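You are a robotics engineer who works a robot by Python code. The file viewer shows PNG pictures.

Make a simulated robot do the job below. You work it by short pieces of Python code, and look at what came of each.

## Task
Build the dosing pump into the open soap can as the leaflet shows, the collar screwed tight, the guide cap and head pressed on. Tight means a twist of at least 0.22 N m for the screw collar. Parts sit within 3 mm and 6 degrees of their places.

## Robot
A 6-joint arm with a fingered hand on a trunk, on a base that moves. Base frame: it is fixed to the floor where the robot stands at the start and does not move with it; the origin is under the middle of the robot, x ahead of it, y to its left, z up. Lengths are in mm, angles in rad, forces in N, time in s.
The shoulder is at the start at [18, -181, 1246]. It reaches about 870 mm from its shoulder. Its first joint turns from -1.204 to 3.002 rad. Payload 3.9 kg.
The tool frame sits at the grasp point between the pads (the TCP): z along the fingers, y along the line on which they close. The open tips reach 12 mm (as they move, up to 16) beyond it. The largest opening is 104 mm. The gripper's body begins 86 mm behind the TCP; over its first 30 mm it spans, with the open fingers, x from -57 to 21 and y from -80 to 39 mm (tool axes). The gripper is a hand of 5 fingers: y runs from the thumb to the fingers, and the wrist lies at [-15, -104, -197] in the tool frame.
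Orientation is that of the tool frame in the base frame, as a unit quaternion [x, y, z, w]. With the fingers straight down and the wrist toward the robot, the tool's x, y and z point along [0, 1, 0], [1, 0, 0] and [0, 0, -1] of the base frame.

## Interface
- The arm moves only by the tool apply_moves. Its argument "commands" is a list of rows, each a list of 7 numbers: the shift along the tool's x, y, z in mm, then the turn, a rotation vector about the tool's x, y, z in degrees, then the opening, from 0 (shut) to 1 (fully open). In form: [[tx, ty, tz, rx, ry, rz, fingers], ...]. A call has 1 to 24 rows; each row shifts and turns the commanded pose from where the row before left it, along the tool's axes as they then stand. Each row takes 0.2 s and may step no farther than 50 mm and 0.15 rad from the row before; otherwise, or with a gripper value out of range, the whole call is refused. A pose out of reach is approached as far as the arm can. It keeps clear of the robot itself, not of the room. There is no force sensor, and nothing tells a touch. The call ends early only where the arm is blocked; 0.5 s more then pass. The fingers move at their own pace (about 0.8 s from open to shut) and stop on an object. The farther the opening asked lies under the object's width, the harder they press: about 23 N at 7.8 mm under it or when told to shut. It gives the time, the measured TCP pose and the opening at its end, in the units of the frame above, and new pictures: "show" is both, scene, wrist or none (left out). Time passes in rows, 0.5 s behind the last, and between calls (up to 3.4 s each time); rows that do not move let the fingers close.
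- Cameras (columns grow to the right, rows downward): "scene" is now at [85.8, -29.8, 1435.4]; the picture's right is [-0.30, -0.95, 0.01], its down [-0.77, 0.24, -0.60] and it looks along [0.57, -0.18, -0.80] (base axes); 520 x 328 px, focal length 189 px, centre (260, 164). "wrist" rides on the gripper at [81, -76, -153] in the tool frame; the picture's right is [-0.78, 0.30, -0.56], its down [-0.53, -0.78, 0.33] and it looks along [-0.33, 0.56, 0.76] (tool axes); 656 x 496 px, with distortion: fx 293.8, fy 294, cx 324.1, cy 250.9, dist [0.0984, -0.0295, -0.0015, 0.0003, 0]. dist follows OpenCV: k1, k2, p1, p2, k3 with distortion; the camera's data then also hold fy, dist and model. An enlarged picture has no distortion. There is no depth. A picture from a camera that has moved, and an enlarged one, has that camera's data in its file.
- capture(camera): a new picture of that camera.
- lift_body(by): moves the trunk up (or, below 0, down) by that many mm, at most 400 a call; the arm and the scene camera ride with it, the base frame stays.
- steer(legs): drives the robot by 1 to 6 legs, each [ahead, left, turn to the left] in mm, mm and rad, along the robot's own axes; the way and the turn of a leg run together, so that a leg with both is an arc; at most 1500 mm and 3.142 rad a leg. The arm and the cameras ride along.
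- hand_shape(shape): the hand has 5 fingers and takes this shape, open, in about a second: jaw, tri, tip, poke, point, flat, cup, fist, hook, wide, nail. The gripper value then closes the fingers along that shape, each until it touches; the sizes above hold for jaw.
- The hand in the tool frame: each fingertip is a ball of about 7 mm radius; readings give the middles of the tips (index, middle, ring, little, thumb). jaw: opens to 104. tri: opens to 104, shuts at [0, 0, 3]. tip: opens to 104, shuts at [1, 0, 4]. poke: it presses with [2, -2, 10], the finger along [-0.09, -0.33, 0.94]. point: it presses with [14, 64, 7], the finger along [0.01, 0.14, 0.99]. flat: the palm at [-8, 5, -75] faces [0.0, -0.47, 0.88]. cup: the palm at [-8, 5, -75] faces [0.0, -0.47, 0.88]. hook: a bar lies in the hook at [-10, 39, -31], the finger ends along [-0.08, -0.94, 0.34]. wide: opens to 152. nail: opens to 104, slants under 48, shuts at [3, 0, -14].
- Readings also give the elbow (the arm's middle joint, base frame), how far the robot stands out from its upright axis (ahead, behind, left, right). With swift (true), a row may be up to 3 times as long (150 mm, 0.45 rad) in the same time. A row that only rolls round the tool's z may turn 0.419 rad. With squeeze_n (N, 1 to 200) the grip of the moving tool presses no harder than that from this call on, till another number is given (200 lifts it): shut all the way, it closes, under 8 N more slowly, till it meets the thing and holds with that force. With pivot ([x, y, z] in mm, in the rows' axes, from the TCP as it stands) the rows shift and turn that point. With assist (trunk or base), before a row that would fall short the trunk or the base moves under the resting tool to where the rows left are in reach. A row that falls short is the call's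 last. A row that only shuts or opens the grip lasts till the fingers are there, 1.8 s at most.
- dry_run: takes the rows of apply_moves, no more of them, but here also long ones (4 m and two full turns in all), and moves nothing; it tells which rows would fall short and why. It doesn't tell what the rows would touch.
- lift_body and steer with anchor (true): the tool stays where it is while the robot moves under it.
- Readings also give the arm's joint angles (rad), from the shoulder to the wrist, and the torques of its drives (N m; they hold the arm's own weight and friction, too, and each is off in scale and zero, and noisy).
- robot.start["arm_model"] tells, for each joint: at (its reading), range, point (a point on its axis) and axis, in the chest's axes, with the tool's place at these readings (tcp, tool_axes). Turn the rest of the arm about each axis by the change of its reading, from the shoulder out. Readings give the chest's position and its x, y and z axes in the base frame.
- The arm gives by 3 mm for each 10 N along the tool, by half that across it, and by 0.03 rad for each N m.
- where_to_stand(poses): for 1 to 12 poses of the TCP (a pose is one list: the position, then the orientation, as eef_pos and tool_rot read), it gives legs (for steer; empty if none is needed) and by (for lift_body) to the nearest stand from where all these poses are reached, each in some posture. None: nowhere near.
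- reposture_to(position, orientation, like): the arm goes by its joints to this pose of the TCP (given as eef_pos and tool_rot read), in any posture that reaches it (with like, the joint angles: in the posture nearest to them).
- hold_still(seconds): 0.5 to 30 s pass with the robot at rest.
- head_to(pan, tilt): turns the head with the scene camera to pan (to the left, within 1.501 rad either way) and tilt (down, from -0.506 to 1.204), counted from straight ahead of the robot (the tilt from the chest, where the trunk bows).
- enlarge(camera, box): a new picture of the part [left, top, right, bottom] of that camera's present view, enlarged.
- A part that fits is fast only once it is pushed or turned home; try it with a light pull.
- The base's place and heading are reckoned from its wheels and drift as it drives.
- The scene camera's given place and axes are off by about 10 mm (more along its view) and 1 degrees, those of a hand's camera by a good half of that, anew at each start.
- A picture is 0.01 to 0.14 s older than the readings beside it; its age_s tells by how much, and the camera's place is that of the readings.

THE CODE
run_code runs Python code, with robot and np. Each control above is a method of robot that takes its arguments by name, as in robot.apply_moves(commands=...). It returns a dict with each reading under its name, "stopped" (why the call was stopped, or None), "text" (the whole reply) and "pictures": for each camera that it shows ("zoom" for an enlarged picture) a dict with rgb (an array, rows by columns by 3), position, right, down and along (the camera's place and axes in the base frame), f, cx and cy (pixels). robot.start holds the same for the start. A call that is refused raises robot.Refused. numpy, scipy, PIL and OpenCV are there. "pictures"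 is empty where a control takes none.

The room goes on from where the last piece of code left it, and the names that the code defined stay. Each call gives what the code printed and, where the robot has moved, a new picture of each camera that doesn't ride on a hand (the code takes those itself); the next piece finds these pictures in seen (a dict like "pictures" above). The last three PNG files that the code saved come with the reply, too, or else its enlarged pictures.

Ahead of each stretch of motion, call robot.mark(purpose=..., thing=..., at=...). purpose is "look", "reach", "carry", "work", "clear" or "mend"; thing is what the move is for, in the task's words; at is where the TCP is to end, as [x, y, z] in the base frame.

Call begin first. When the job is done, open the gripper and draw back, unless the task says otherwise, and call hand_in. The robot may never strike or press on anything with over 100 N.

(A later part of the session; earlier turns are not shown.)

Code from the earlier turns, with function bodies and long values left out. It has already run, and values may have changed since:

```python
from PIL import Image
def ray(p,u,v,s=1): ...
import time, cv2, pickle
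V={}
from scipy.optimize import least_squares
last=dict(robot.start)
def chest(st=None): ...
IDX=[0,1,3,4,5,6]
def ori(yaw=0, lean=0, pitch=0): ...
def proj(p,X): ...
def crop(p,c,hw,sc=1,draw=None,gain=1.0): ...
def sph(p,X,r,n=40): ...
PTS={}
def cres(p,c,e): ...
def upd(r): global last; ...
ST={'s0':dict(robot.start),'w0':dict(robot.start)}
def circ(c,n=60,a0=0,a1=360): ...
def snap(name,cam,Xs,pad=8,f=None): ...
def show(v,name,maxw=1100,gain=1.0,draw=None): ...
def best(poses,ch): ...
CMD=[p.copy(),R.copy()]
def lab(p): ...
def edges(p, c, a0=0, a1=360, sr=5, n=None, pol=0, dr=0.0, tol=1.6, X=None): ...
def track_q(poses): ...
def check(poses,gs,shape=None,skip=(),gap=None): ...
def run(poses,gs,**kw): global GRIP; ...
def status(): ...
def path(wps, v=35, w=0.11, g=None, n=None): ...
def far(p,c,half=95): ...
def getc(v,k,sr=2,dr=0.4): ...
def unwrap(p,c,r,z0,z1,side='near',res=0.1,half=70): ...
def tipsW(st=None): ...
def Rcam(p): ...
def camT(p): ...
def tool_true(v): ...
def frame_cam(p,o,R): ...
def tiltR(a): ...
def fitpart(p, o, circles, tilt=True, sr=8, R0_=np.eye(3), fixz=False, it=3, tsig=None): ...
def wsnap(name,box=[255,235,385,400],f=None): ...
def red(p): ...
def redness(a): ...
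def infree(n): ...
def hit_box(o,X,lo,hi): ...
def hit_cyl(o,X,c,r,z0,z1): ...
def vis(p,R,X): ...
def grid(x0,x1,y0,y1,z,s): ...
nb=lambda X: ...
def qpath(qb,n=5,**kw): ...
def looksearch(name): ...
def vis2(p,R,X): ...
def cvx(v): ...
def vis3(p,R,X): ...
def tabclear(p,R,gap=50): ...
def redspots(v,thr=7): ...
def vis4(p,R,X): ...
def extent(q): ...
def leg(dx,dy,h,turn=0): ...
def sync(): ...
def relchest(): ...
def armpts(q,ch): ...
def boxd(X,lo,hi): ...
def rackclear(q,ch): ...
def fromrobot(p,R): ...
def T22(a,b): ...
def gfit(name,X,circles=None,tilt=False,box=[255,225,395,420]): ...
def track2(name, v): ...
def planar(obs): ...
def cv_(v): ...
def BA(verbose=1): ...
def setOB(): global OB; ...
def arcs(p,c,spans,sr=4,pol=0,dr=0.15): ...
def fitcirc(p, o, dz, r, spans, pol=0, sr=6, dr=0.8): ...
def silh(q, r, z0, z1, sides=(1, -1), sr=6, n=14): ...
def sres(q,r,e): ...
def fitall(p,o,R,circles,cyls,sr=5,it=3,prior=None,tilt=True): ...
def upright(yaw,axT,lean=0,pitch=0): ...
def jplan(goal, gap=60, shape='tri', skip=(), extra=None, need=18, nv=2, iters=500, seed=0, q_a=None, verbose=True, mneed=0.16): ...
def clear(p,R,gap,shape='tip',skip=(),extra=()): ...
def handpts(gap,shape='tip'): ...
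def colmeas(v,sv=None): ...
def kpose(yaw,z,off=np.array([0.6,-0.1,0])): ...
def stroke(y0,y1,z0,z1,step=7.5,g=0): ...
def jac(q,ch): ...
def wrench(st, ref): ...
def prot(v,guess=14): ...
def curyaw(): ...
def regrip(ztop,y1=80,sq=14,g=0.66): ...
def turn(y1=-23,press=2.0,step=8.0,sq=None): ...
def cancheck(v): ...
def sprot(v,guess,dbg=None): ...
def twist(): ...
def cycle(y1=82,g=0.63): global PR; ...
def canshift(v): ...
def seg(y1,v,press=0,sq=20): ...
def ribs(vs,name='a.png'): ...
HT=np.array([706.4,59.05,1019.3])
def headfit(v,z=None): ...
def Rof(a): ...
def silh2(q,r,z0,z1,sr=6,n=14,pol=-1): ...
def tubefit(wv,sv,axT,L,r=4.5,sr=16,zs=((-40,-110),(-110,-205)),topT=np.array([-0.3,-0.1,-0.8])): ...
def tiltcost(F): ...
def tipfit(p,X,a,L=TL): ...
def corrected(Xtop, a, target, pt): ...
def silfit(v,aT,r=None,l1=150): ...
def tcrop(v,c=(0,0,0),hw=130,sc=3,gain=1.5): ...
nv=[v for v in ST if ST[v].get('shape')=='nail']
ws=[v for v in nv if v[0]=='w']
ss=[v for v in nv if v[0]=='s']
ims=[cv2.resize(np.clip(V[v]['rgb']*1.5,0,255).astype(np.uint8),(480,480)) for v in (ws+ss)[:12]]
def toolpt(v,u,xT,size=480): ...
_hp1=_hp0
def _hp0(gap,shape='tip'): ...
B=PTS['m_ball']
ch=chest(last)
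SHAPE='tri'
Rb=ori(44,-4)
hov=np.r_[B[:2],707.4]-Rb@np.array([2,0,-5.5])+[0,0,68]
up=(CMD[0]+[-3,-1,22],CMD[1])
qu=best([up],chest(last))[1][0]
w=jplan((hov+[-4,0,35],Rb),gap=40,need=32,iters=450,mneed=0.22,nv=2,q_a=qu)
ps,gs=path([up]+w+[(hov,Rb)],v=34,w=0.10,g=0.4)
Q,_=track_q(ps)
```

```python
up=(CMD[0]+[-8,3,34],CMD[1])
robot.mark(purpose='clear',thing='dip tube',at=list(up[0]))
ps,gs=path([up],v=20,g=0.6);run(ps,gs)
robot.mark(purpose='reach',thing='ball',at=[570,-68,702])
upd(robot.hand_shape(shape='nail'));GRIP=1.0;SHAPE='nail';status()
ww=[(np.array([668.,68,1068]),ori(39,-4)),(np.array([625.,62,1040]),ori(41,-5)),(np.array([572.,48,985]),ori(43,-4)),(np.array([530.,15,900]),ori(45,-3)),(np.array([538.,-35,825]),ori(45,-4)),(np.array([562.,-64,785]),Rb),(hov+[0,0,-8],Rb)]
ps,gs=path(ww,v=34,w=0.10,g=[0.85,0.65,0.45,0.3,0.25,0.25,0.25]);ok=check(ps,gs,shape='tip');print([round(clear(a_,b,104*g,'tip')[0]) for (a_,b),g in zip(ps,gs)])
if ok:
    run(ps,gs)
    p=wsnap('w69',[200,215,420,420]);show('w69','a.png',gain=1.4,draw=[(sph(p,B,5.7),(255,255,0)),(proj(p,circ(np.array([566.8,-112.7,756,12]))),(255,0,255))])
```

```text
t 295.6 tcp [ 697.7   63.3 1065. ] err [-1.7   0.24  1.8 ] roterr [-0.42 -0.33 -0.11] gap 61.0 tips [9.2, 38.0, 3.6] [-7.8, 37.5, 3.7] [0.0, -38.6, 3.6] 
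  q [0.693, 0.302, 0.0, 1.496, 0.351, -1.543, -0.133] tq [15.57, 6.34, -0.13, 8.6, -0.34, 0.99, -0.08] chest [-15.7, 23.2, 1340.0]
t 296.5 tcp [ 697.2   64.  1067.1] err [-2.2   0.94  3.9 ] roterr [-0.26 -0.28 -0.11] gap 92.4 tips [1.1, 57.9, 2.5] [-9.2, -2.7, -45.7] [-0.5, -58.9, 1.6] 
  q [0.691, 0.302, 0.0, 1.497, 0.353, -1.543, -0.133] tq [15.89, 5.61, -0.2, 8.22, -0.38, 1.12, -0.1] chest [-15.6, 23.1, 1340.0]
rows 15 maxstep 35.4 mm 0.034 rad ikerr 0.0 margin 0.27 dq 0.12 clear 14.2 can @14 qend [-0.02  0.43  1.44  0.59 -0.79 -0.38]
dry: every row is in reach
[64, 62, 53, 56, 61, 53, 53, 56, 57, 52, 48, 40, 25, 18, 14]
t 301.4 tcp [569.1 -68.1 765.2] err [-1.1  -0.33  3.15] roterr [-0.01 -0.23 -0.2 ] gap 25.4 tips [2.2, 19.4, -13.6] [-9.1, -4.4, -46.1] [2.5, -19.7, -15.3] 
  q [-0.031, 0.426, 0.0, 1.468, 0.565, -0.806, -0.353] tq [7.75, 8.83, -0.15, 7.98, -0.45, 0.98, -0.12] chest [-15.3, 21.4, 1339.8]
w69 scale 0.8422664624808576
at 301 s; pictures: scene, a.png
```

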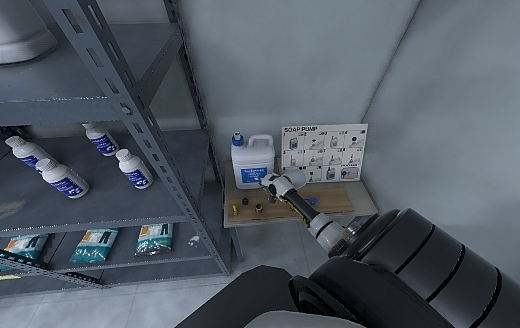

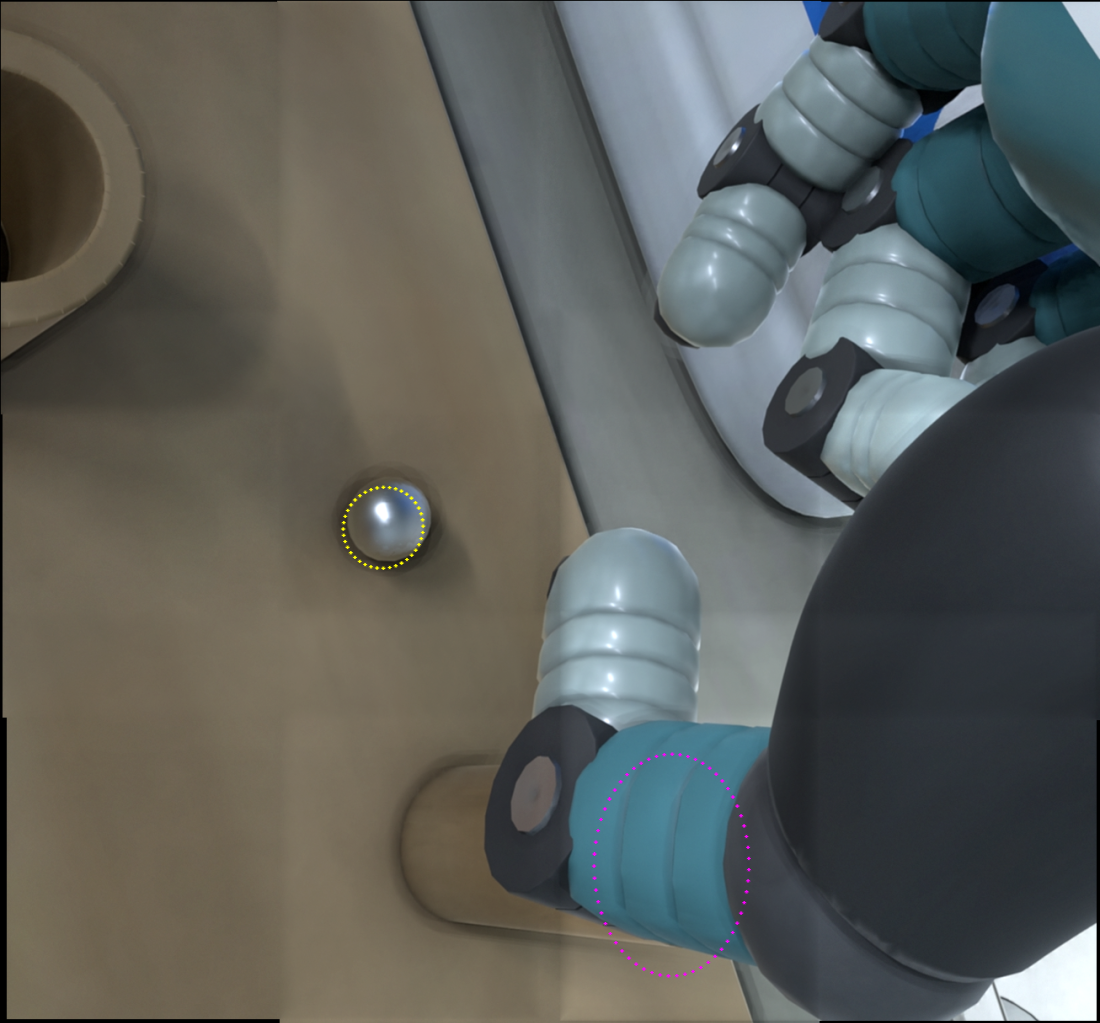

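```python
def ballfit(p,X,r=5.7,spans=((0,360),),sr=12,pol=-1):
    X=np.array(X,float);lab(p)
    for k in range(3):
        d=p['position']-X;L=np.linalg.norm(d);d/=L;ex=p['right']-d*(p['right']@d);ex/=np.linalg.norm(ex);R=np.c_[ex,np.cross(d,ex),d]
        q=frame_cam(p,X,R);e=np.vstack([edges(q,np.array([0,0,0,r]),a0,a1,sr=sr if k==0 else 2,pol=pol,dr=0.4 if k==0 else 0.1) for a0,a1 in spans])
        o=least_squares(lambda x:cres(q,np.array([x[0],x[1],0,x[2]]),e),[0,0,r],loss='soft_l1',f_scale=0.4);X=X+R[:,:2]@o.x[:2];rr=o.x[2]
    return X,rr,e,d,np.sqrt(np.mean(o.fun**2))
Xb,rb,e,d,rms=ballfit(p,B);Xb2=Xb+d*(712.9-Xb[2])/d[2];print(Xb,rb,rms,len(e),Xb2)
pt,Rt=tool_true('w69');print(pt,Rt.T@(Xb2-pt))
p60=cv_('w60');print(ballfit(p60,B)[:2])
im,_=crop(p,proj(p,Xb),90,5,[(e,(255,255,0))],1.6);Image.fromarray(im).save('a.png')
```

```text
[569.59 -65.18 713.36] 5.952937424600041 0.28477952049733657 70 [569.86 -65.21 712.9 ]
[570.01 -67.47 766.12] [ 5.63  1.33 52.95]
(array([568.46, -64.35, 712.75]), np.float64(5.919387322470608))
at 301 s; pictures: a.png
```

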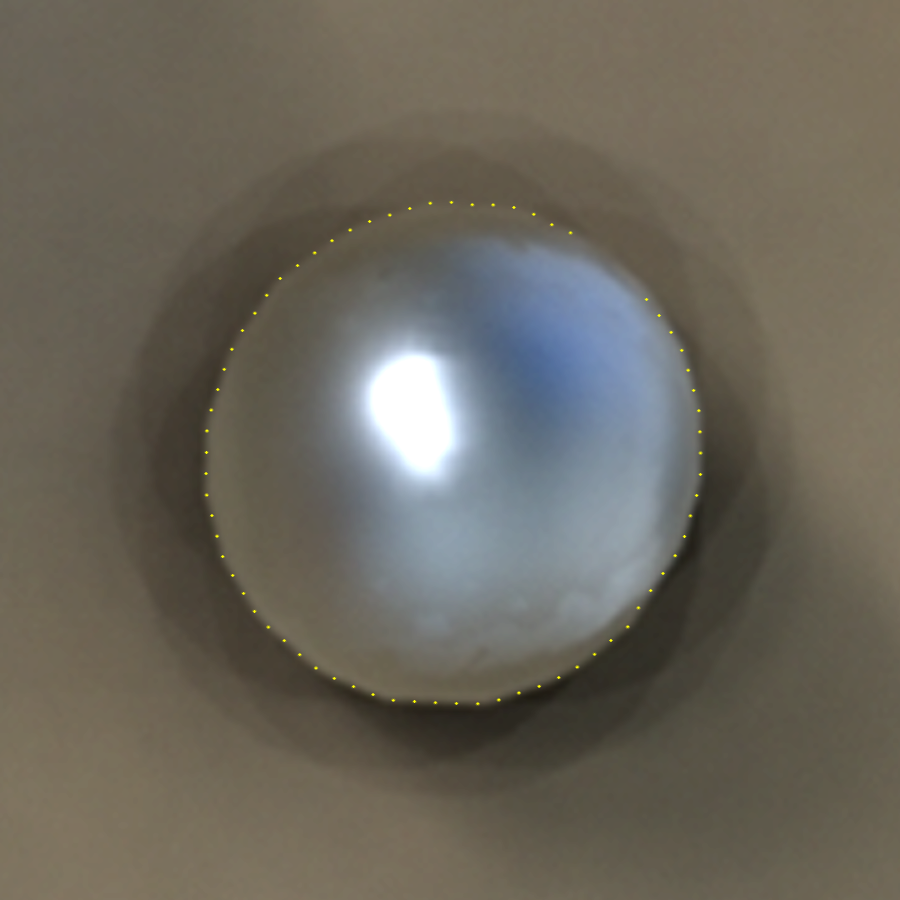

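```python
Xb2=Xb+d*(713.4-Xb[2])/d[2];BT=np.array([2.7,-0.2,-12.0])
dd=Xb2-Rt@BT-pt+[0,0,4];print(dd)
pg=CMD[0]+dd
ps,gs=path([(np.r_[pg[:2],pg[2]+38],Rb),(pg,Rb)],v=7,g=0.25)
ok=check(ps,gs,shape='tip',skip=('ball',));Q,_=track_q(ps);print(np.abs(np.diff(Q,axis=0)).max(1))
if ok:
    run(ps,gs)
    p=wsnap('w70',[265,225,400,380]);pt,Rt=tool_true('w70')
    Xb,rb,e,d,rms=ballfit(p,Xb2,r=5.95,sr=20,pol=0,spans=((60,240),));print(Xb,rb,rms,Rt.T@(Xb+d*(713.4-Xb[2])/d[2]-pt),pt)
    show('w70','a.png',gain=1.5,draw=[(e,(255,255,0)),(proj(p,np.array([pt+Rt@np.array(last['fingertips'][i]) for i in (0,4)])),(255,0,0))])
```

```text
[  2.2   -0.13 -60.49]
rows 11 maxstep 7.0 mm 0.000 rad ikerr 0.0 margin 0.35 dq 0.04 clear 6.3 th @10 qend [ 0.08  0.36  1.16  0.66 -0.65 -0.57]
dry: every row is in reach
[0.02 0.03 0.03 0.03 0.03 0.03 0.03 0.03 0.02 0.01]
t 304.0 tcp [570.6 -68.6 703.7] err [-1.8  -0.71  2.14] roterr [-0.01 -0.23 -0.2 ] gap 25.4 tips [2.2, 19.4, -13.6] [-9.1, -4.4, -46.1] [2.5, -19.7, -15.3] 
  q [0.065, 0.36, 0.0, 1.189, 0.632, -0.658, -0.538] tq [8.15, 7.98, -0.2, 7.81, -0.43, 1.13, -0.16] chest [-15.2, 21.6, 1339.8]
[568.59 -65.25 712.57] 5.9812083465222585 0.1829281790181842 [ 3.34 -0.25 -8.93] [570.84 -67.86 704.73]
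w70 scale 1
at 304 s; pictures: scene, a.png
```

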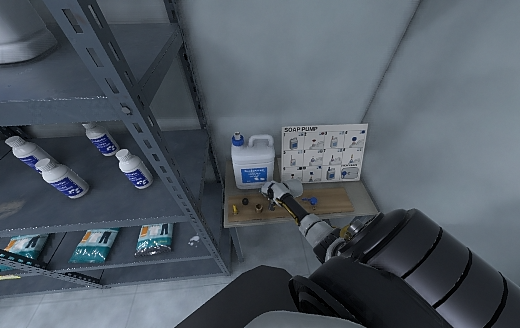

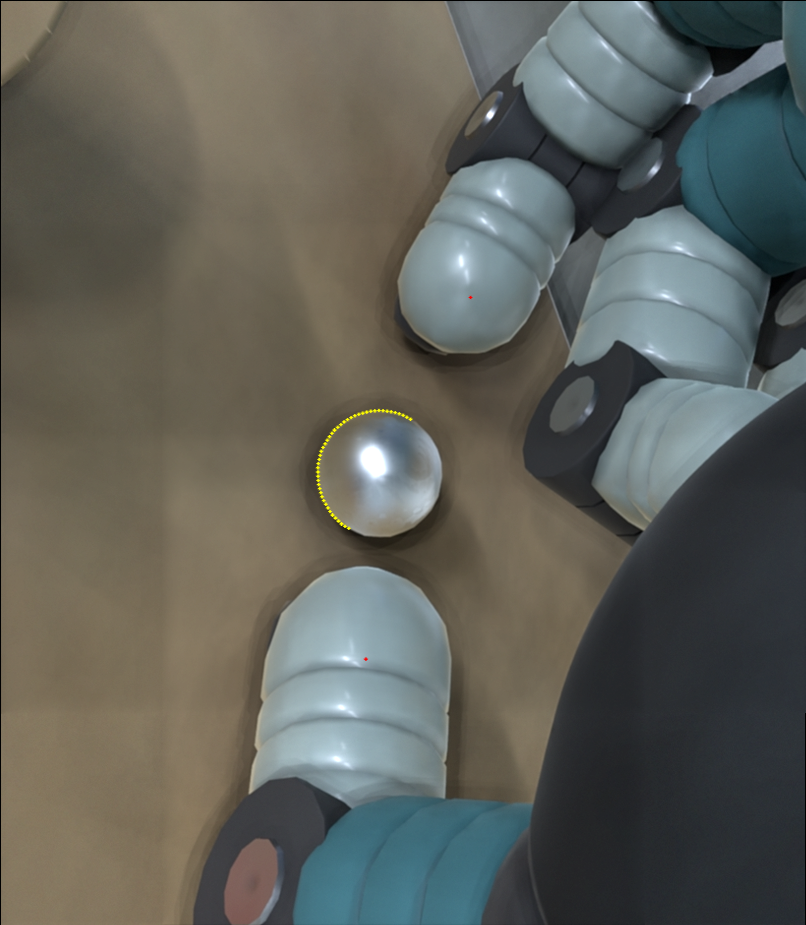

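```python
pg=CMD[0]+Rb@np.array([0.5,0,0])+[0,0,-3.4]
run([(CMD[0]*0.4+pg*0.6,Rb),(pg,Rb)],[0.25,0.25])
p=wsnap('w71',[265,225,400,380]);pt,Rt=tool_true('w71')
Xb,rb,e,d,rms=ballfit(p,Xb2,r=5.98,sr=20,pol=0,spans=((60,240),));print(Xb,rb,rms,Rt.T@(Xb+d*(713.4-Xb[2])/d[2]-pt),pt)
dT=Rt.T@d;XT=Rt.T@(Xb-pt);print([np.round(XT+dT*(z-XT[2])/dT[2],2).tolist() for z in (-11,-12,-13)])
show('w71','a.png',gain=1.5,draw=[(e,(255,255,0)),(proj(p,np.array([pt+Rt@np.array(last['fingertips'][i]) for i in (0,4)])),(255,0,0))])
```

```text
t 304.8 tcp [570.3 -67.5 700.9] err [-1.75  0.03  2.77] roterr [-0.01 -0.23 -0.2 ] gap 26.0 tips [2.2, 19.4, -13.6] [-9.1, -4.4, -46.1] [2.5, -19.7, -15.3] 
  q [0.068, 0.356, 0.0, 1.175, 0.637, -0.649, -0.548] tq [7.45, 9.43, 0.07, 7.16, -0.35, 0.81, -0.15] chest [-15.3, 21.6, 1339.8]
[568.33 -65.95 712.36] 5.977994035700594 0.1621761515305324 [  2.64  -0.26 -12.41] [570.06 -68.22 701.22]
[[1.85, 0.51, -11.0], [2.41, -0.04, -12.0], [2.98, -0.58, -13.0]]
w71 scale 1
at 305 s; pictures: scene, a.png
```

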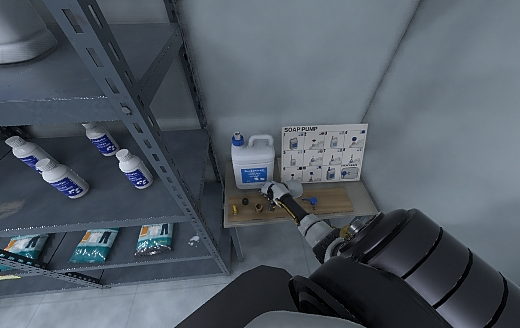

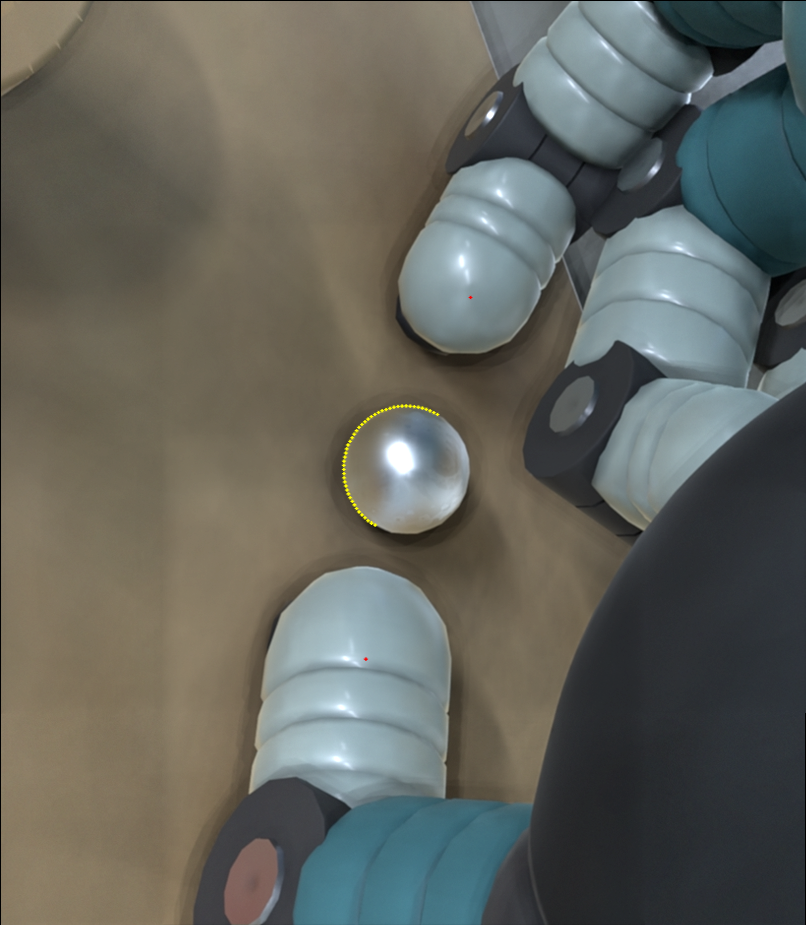

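```python
pg=CMD[0].copy()
run([(pg,Rb)]*2,[0,0],squeeze_n=5)
p=wsnap('w72',[265,225,400,380]);pt,Rt=tool_true('w72')
show('w72','a.png',gain=1.5,draw=[(sph(p,pt+Rt@np.array([2.5,-0.1,-12.1]),6),(255,255,0))])
```

```text
t 307.0 tcp [570.5 -68.2 702.5] err [-1.55 -0.67  4.37] roterr [-0.01 -0.23 -0.2 ] gap 6.1 tips [3.5, 7.0, -14.3] [-8.0, -4.4, -54.2] [2.2, -16.0, -15.3] 
  q [0.066, 0.358, 0.0, 1.176, 0.637, -0.651, -0.546] tq [7.43, 8.3, -0.19, 6.34, -0.31, 0.54, -0.11] chest [-15.7, 21.6, 1339.8]
w72 scale 1
at 307 s; pictures: scene, a.png
```

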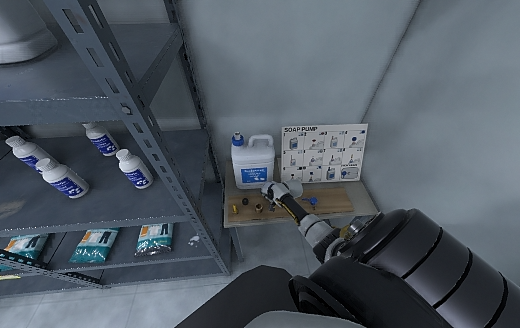

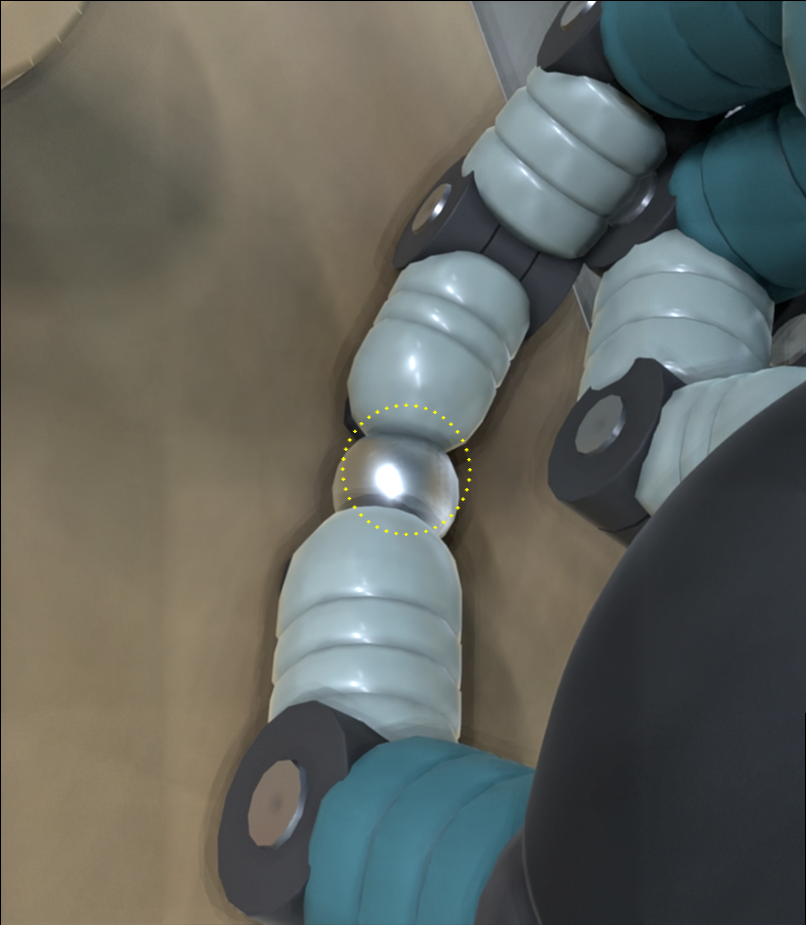

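```python
P0=CMD[0].copy()
robot.mark(purpose='carry',thing='ball',at=[HT[0],HT[1],1016])
run([(P0+[0,0,z],Rb) for z in (1.5,3,5,8)],[0]*4)
p=wsnap('w73',[265,225,400,380]);pt,Rt=tool_true('w73')
ims=[tcrop(v,(2.5,-1,-13),150,2.6) for v in ('w72','w73')];Image.fromarray(np.hstack(ims)).save('a.png')
def ballT(v,g=np.array([2.7,-2,-12.])):
    p=cv_(v);pt,Rt=tool_true(v);Xb,rb,e,d,rms=ballfit(p,pt+Rt@g,r=6.0,sr=14,pol=0,spans=((-35,15),(140,190)))
    XT=Rt.T@(Xb-pt);dT=Rt.T@d;print(v,XT,'r %.2f rms %.2f'%(rb,rms),'at z -12:',XT+dT*(-12-XT[2])/dT[2]);return e
ballT('w72');e=ballT('w73')
im,_=crop(p,proj(p,pt+Rt@np.array([2.5,-1,-13])),120,4,[(e,(255,255,0))],1.5);Image.fromarray(im).save('b.png')
```

```text
t 308.1 tcp [570.5 -69.3 707.8] err [-1.55 -1.77  1.67] roterr [-0.12 -0.19 -0.2 ] gap 6.9 tips [3.6, 7.3, -12.4] [-8.0, -4.4, -54.2] [3.3, -16.0, -15.5] 
  q [0.056, 0.365, 0.0, 1.21, 0.627, -0.668, -0.524] tq [8.04, 9.11, -0.16, 8.11, -0.44, 0.91, -0.08] chest [-15.3, 21.5, 1339.8]
w72 [  2.62  -2.56 -11.75] r 5.94 rms 0.21 at z -12: [  2.77  -2.69 -12.  ]
w73 [  2.63  -3.07 -11.48] r 5.93 rms 0.24 at z -12: [  2.92  -3.34 -12.  ]
at 308 s; pictures: scene, a.png, b.png
```

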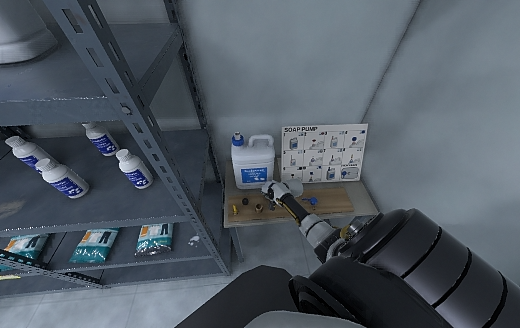

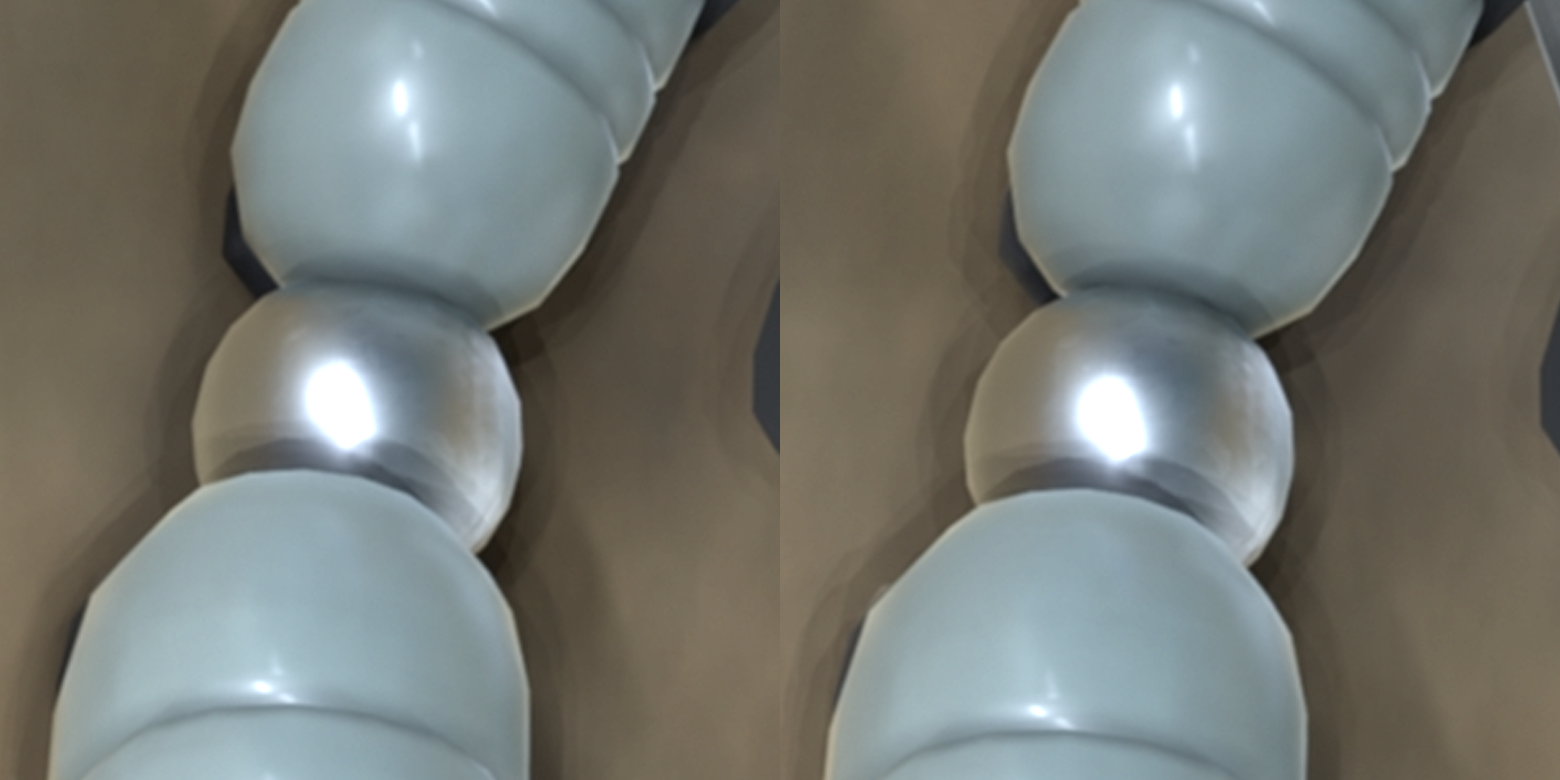

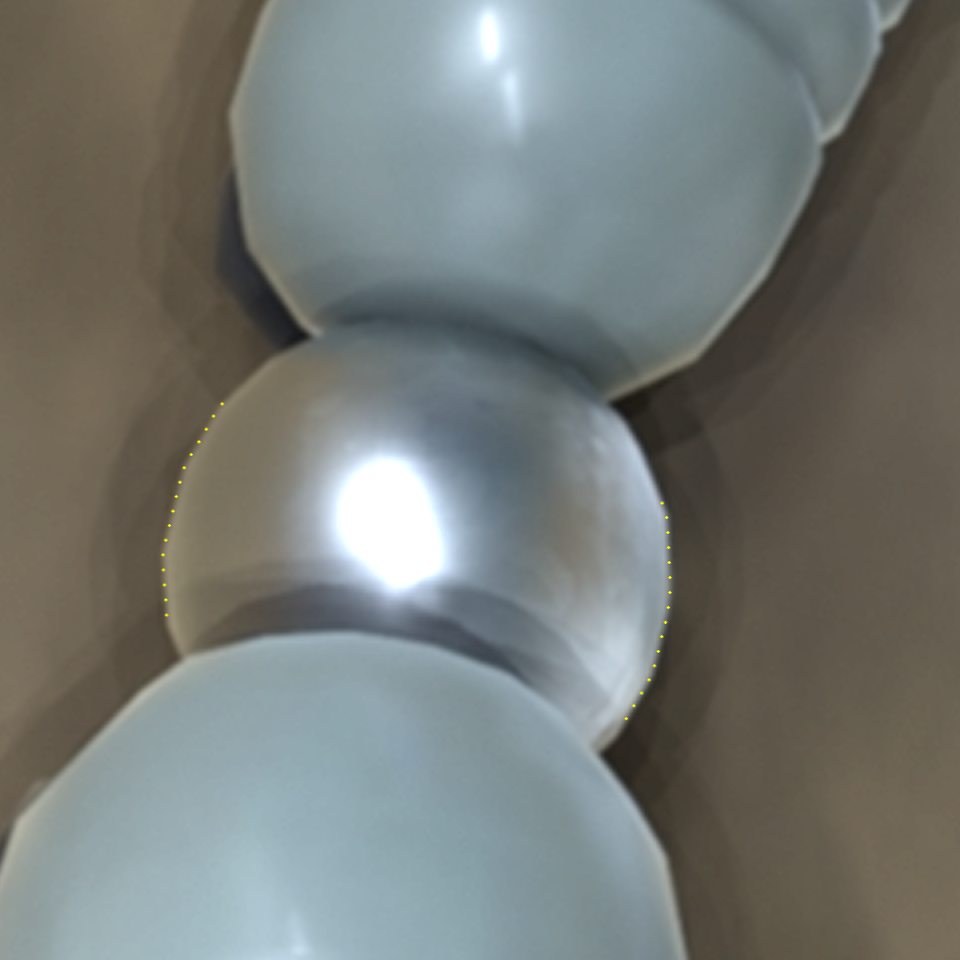

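```python
P0=CMD[0].copy()
ps,gs=path([(P0+[-2,1,55],Rb)],v=8)
if check(ps,gs,shape='tip',skip=('ball',),gap=9): run(ps,gs)
p=wsnap('w74',[265,225,400,380]);e=ballT('w74',np.array([2.8,-3.2,-11.8]))
Image.fromarray(np.hstack([tcrop(v,(2.5,-1,-13),150,2.6) for v in ('w73','w74')])).save('a.png')
```

```text
rows 9 maxstep 8.2 mm 0.000 rad ikerr 0.0 margin 0.35 dq 0.04 clear 6.9 th @0 qend [-0.02  0.42  1.44  0.58 -0.79 -0.38]
dry: every row is in reach
t 310.2 tcp [568.3 -67.3 763.6] err [-1.75 -0.77  2.47] roterr [-0.01 -0.23 -0.2 ] gap 6.7 tips [3.6, 7.3, -12.4] [-7.6, -4.2, -52.7] [3.3, -16.0, -15.5] 
  q [-0.03, 0.422, 0.0, 1.463, 0.564, -0.803, -0.356] tq [7.21, 9.66, -0.11, 8.5, -0.48, 0.93, -0.07] chest [-15.3, 21.4, 1339.8]
w74 [  2.83  -3.42 -11.67] r 5.88 rms 0.28 at z -12: [  3.02  -3.59 -12.  ]
at 310 s; pictures: scene, a.png
```

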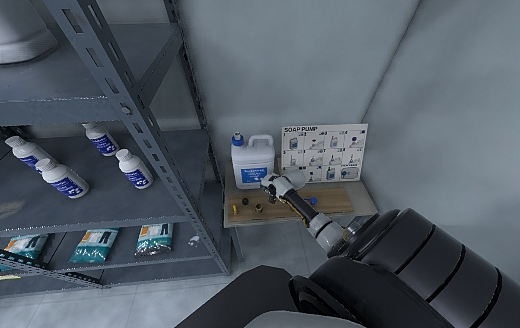

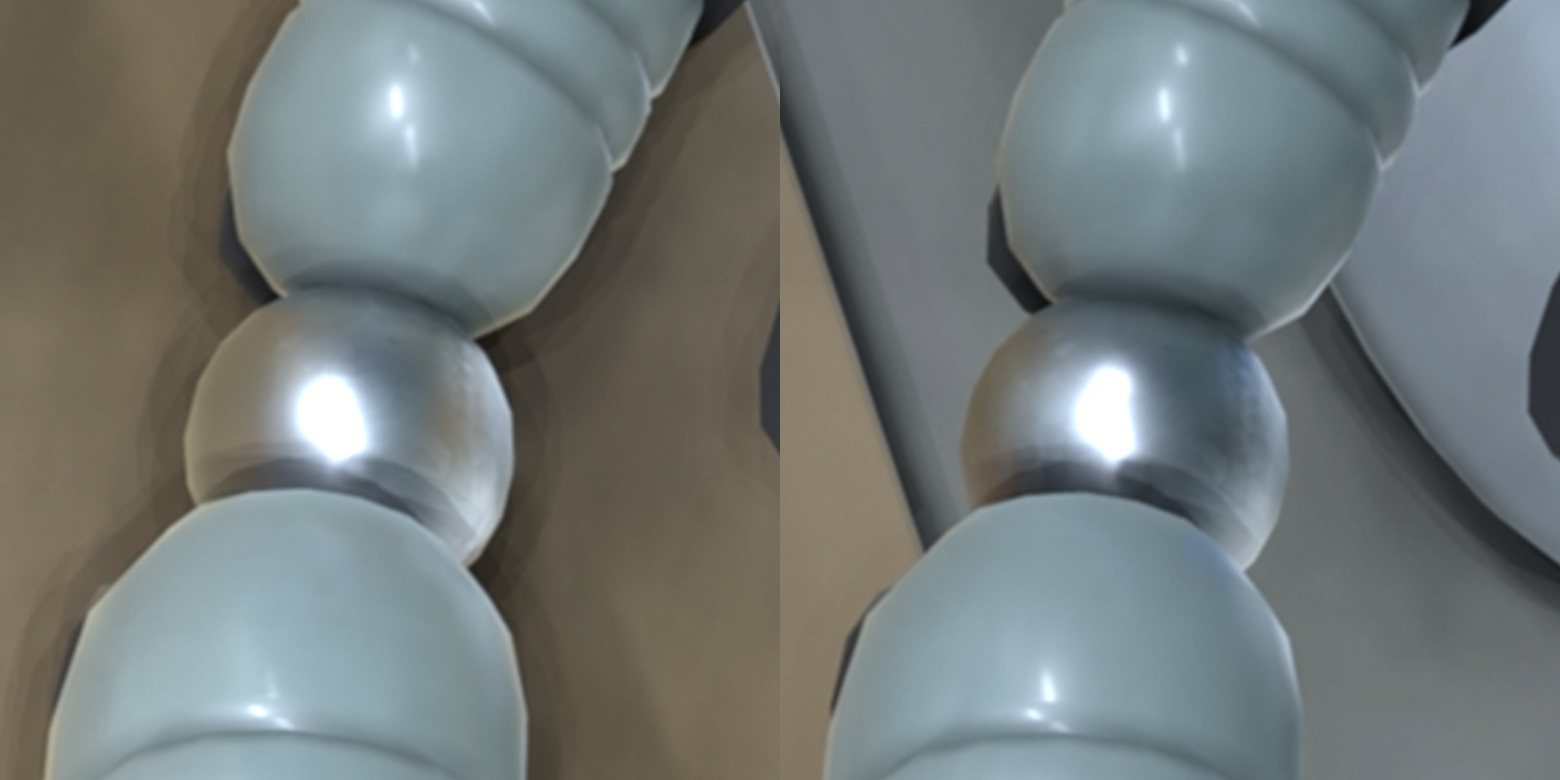

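```python
bT=np.array([2.9,-3.5,-11.8]);Rh_=ori(40)
gb=np.r_[HT[:2],HT[2]+6+14]-Rh_@bT-np.array([-0.8,-0.6,2.5])
ww=[(np.array([548.,-48,810]),ori(45,-4)),(np.array([535.,5,895]),ori(45,-3)),(np.array([570.,42,980]),ori(43,-3)),(np.array([625.,58,1032]),ori(41,-2)),(np.array([678.,60,1042]),ori(40,-1)),(gb,Rh_)]
ps,gs=path(ww,v=27,w=0.10);ok=check(ps,gs,shape='tip',gap=9,skip=('ball',));print([round(clear(a_,b,9,'tip')[0]) for a_,b in ps])
if ok:
    run(ps,gs)
    p=wsnap('w75',[225,225,400,400]);e=ballT('w75',bT);pt,Rt=tool_true('w75')
    oh,_,eh,rms=fitpart(p,HT,[(0,12.05,110,250,0),(0,10.0,120,240,0)],tilt=False,sr=7,fixz=True);print('housing',oh,rms,'ball',pt+Rt@bT)
    show('w75','a.png',gain=1.3,draw=[(eh,(255,0,255)),(e,(255,255,0))])
    snap('s75','scene',[HT+[0,0,60],HT-[0,0,50]],12);s=cv_('s75');im,_=crop(s,proj(s,HT+[0,0,5]),60,8,[],1.3);Image.fromarray(im).save('b.png')
```

```text
rows 18 maxstep 28.9 mm 0.014 rad ikerr 0.0 margin 0.30 dq 0.12 clear 11.5 hous @17 qend [ 0.68  0.32  1.35  0.42 -1.42 -0.21]
dry: every row is in reach
[19, 27, 35, 40, 44, 47, 52, 51, 52, 56, 63, 63, 55, 48, 34, 26, 18, 12]
t 315.1 tcp [ 712.5   59.7 1028.5] err [0.75 0.02 3.5 ] roterr [-0.25 -0.26  0.05] gap 6.6 tips [4.2, 6.6, -14.2] [-8.6, -3.0, -54.5] [3.2, -15.4, -14.1] 
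  q [0.688, 0.319, 0.0, 1.367, 0.408, -1.429, -0.206] tq [15.84, 6.74, -0.13, 9.06, -0.34, 1.0, -0.09] chest [-15.7, 24.1, 1339.1]
w75 [  2.82  -3.94 -11.61] r 5.88 rms 0.68 at z -12: [  3.04  -4.14 -12.  ]
housing [ 706.65   60.12 1019.3 ] 0.22516402969939134 ball [ 708.16   59.74 1039.19]
w75 scale 1
at 315 s; pictures: scene, a.png, b.png
```

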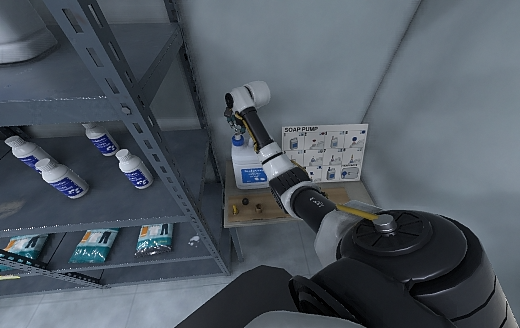

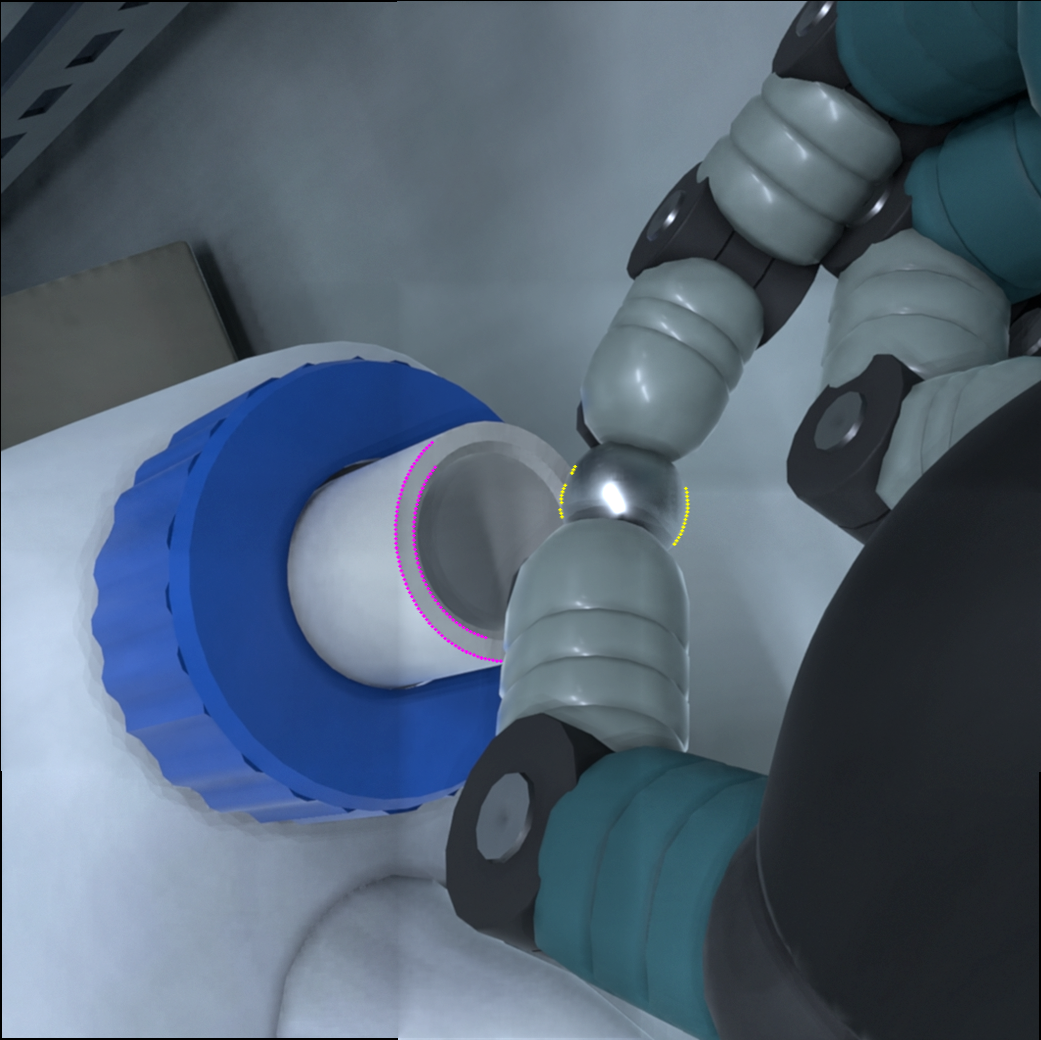

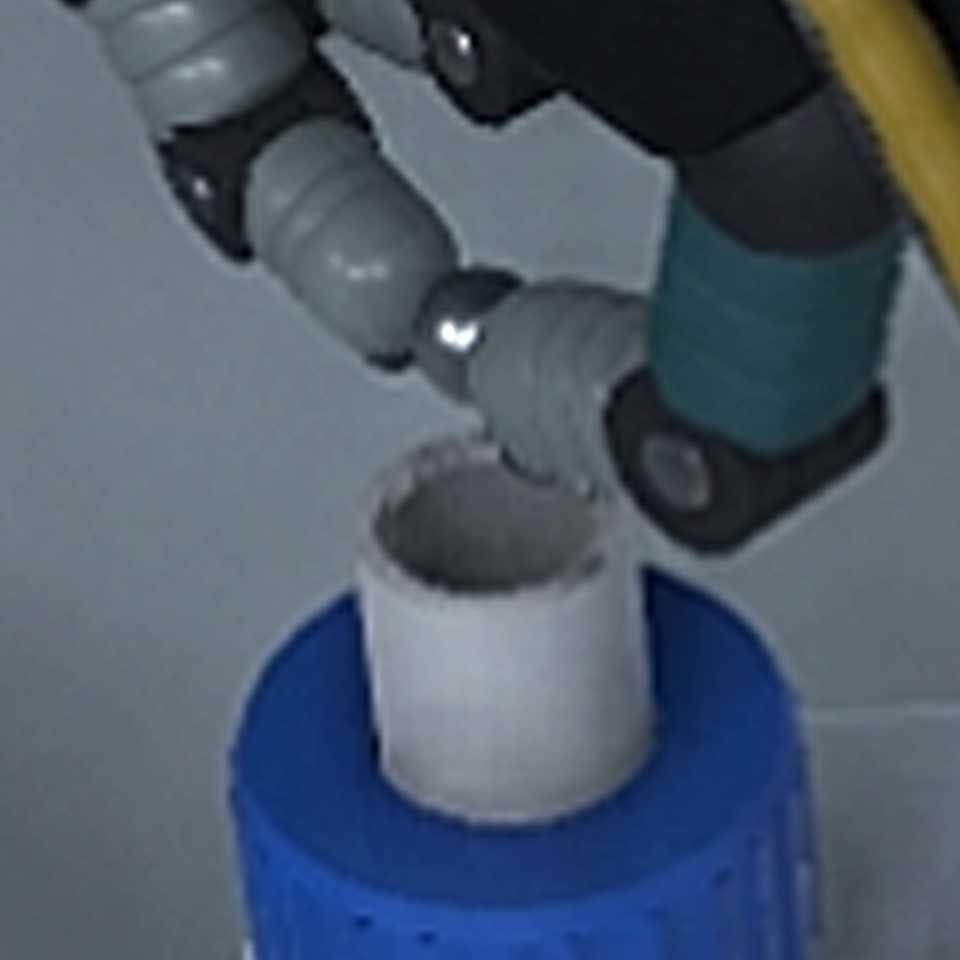

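```python
bT=np.array([2.9,-4.05,-11.8]);Xb=pt+Rt@bT
d=np.r_[oh[:2],HT[2]+6+1.5]-Xb+Rt@np.array([0,-1.2,0]);print(d)
c1=CMD[0]+d
run([(CMD[0]+d*t,Rh_) for t in (0.25,0.6,0.87,1)],[0]*4)
p=wsnap('w76',[255,225,400,390]);pt,Rt=tool_true('w76')
oh,_,eh,rms=fitpart(p,HT,[(0,12.05,120,215,0),(0,10.0,130,215,0)],tilt=False,sr=7,fixz=True);print('housing',oh,rms,'ball',pt+Rt@bT,Rt.T@(oh-pt))
show('w76','a.png',gain=1.3,draw=[(eh,(255,0,255)),(sph(p,pt+Rt@bT,6),(255,255,0))])
```

```text
[ -2.    -0.04 -12.39]
t 316.3 tcp [ 709.4   60.2 1015.1] err [-0.34  0.56  2.49] roterr [-0.25 -0.26  0.05] gap 6.6 tips [4.2, 6.6, -14.2] [-8.6, -3.0, -54.5] [3.2, -15.4, -14.1] 
  q [0.663, 0.314, 0.0, 1.367, 0.405, -1.405, -0.206] tq [15.91, 5.82, -0.36, 9.11, -0.41, 1.13, -0.13] chest [-15.7, 24.1, 1339.1]
housing [ 706.76   58.52 1019.3 ] 0.2994916967317861 ball [ 704.66   58.54 1026.65] [ 1.58 -2.45 -4.44]
w76 scale 1
at 316 s; pictures: scene, a.png
```

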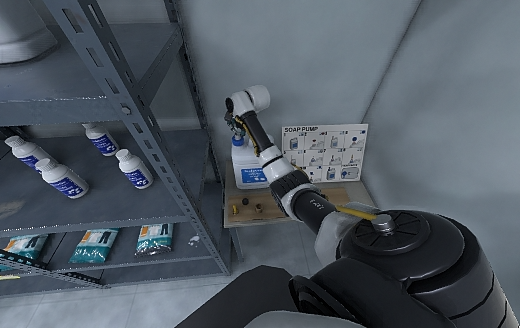

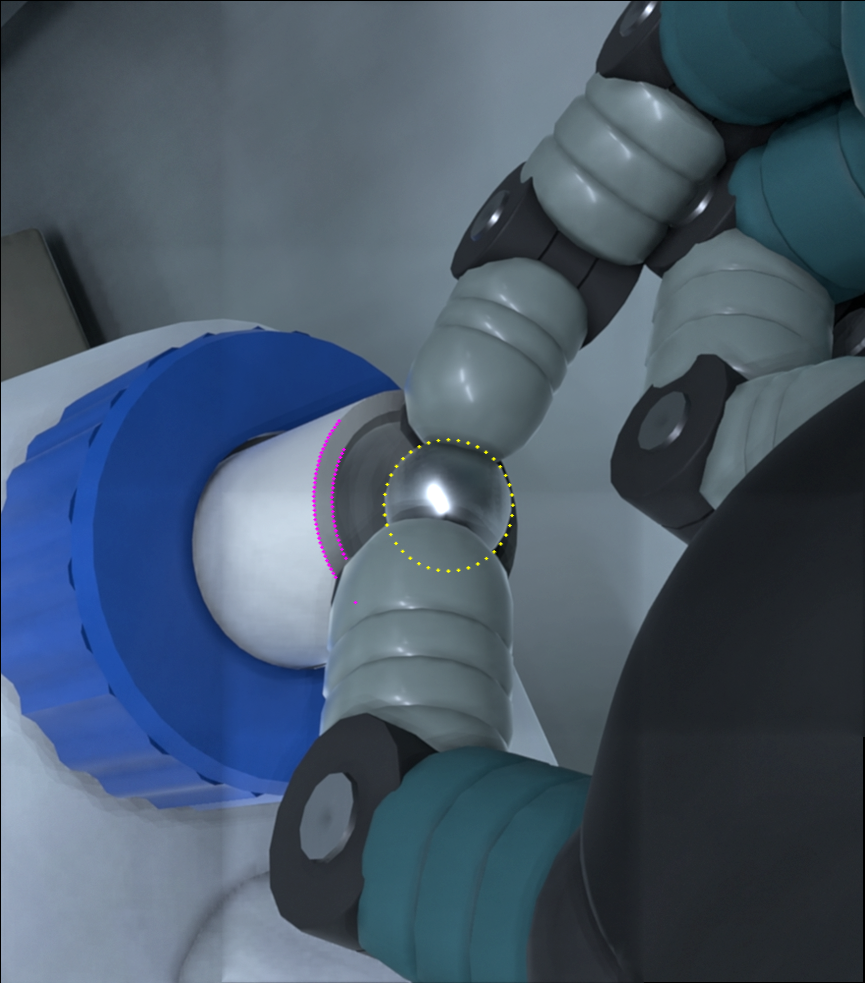

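```python
c1=CMD[0]+Rh_@np.array([-1.0,0.3,0.4])
robot.mark(purpose='clear',thing='ball',at=list(c1))
run([(c1,Rh_)]*4,[0,0.09,0.15,0.24])
p=wsnap('w77',[225,225,400,400]);show('w77','a.png',gain=1.3)
snap('s77','scene',[HT+[0,0,10],[640,130,700],[470,130,700],[470,-320,700],[640,-320,700]],6);show('s77','b.png',gain=1.5,maxw=1400)
```

```text
t 318.1 tcp [ 709.8   59.8 1013.7] err [-0.82  0.74  1.49] roterr [-0.25 -0.26  0.05] gap 24.9 tips [2.0, 19.6, -14.7] [-8.5, -3.7, -48.4] [3.6, -21.3, -15.2] 
  q [0.665, 0.314, 0.0, 1.363, 0.405, -1.403, -0.208] tq [15.93, 5.72, -0.04, 8.83, -0.43, 1.06, -0.13] chest [-15.8, 24.0, 1339.1]
w77 scale 1
s77 scale 1
at 319 s; pictures: scene, a.png, b.png
```

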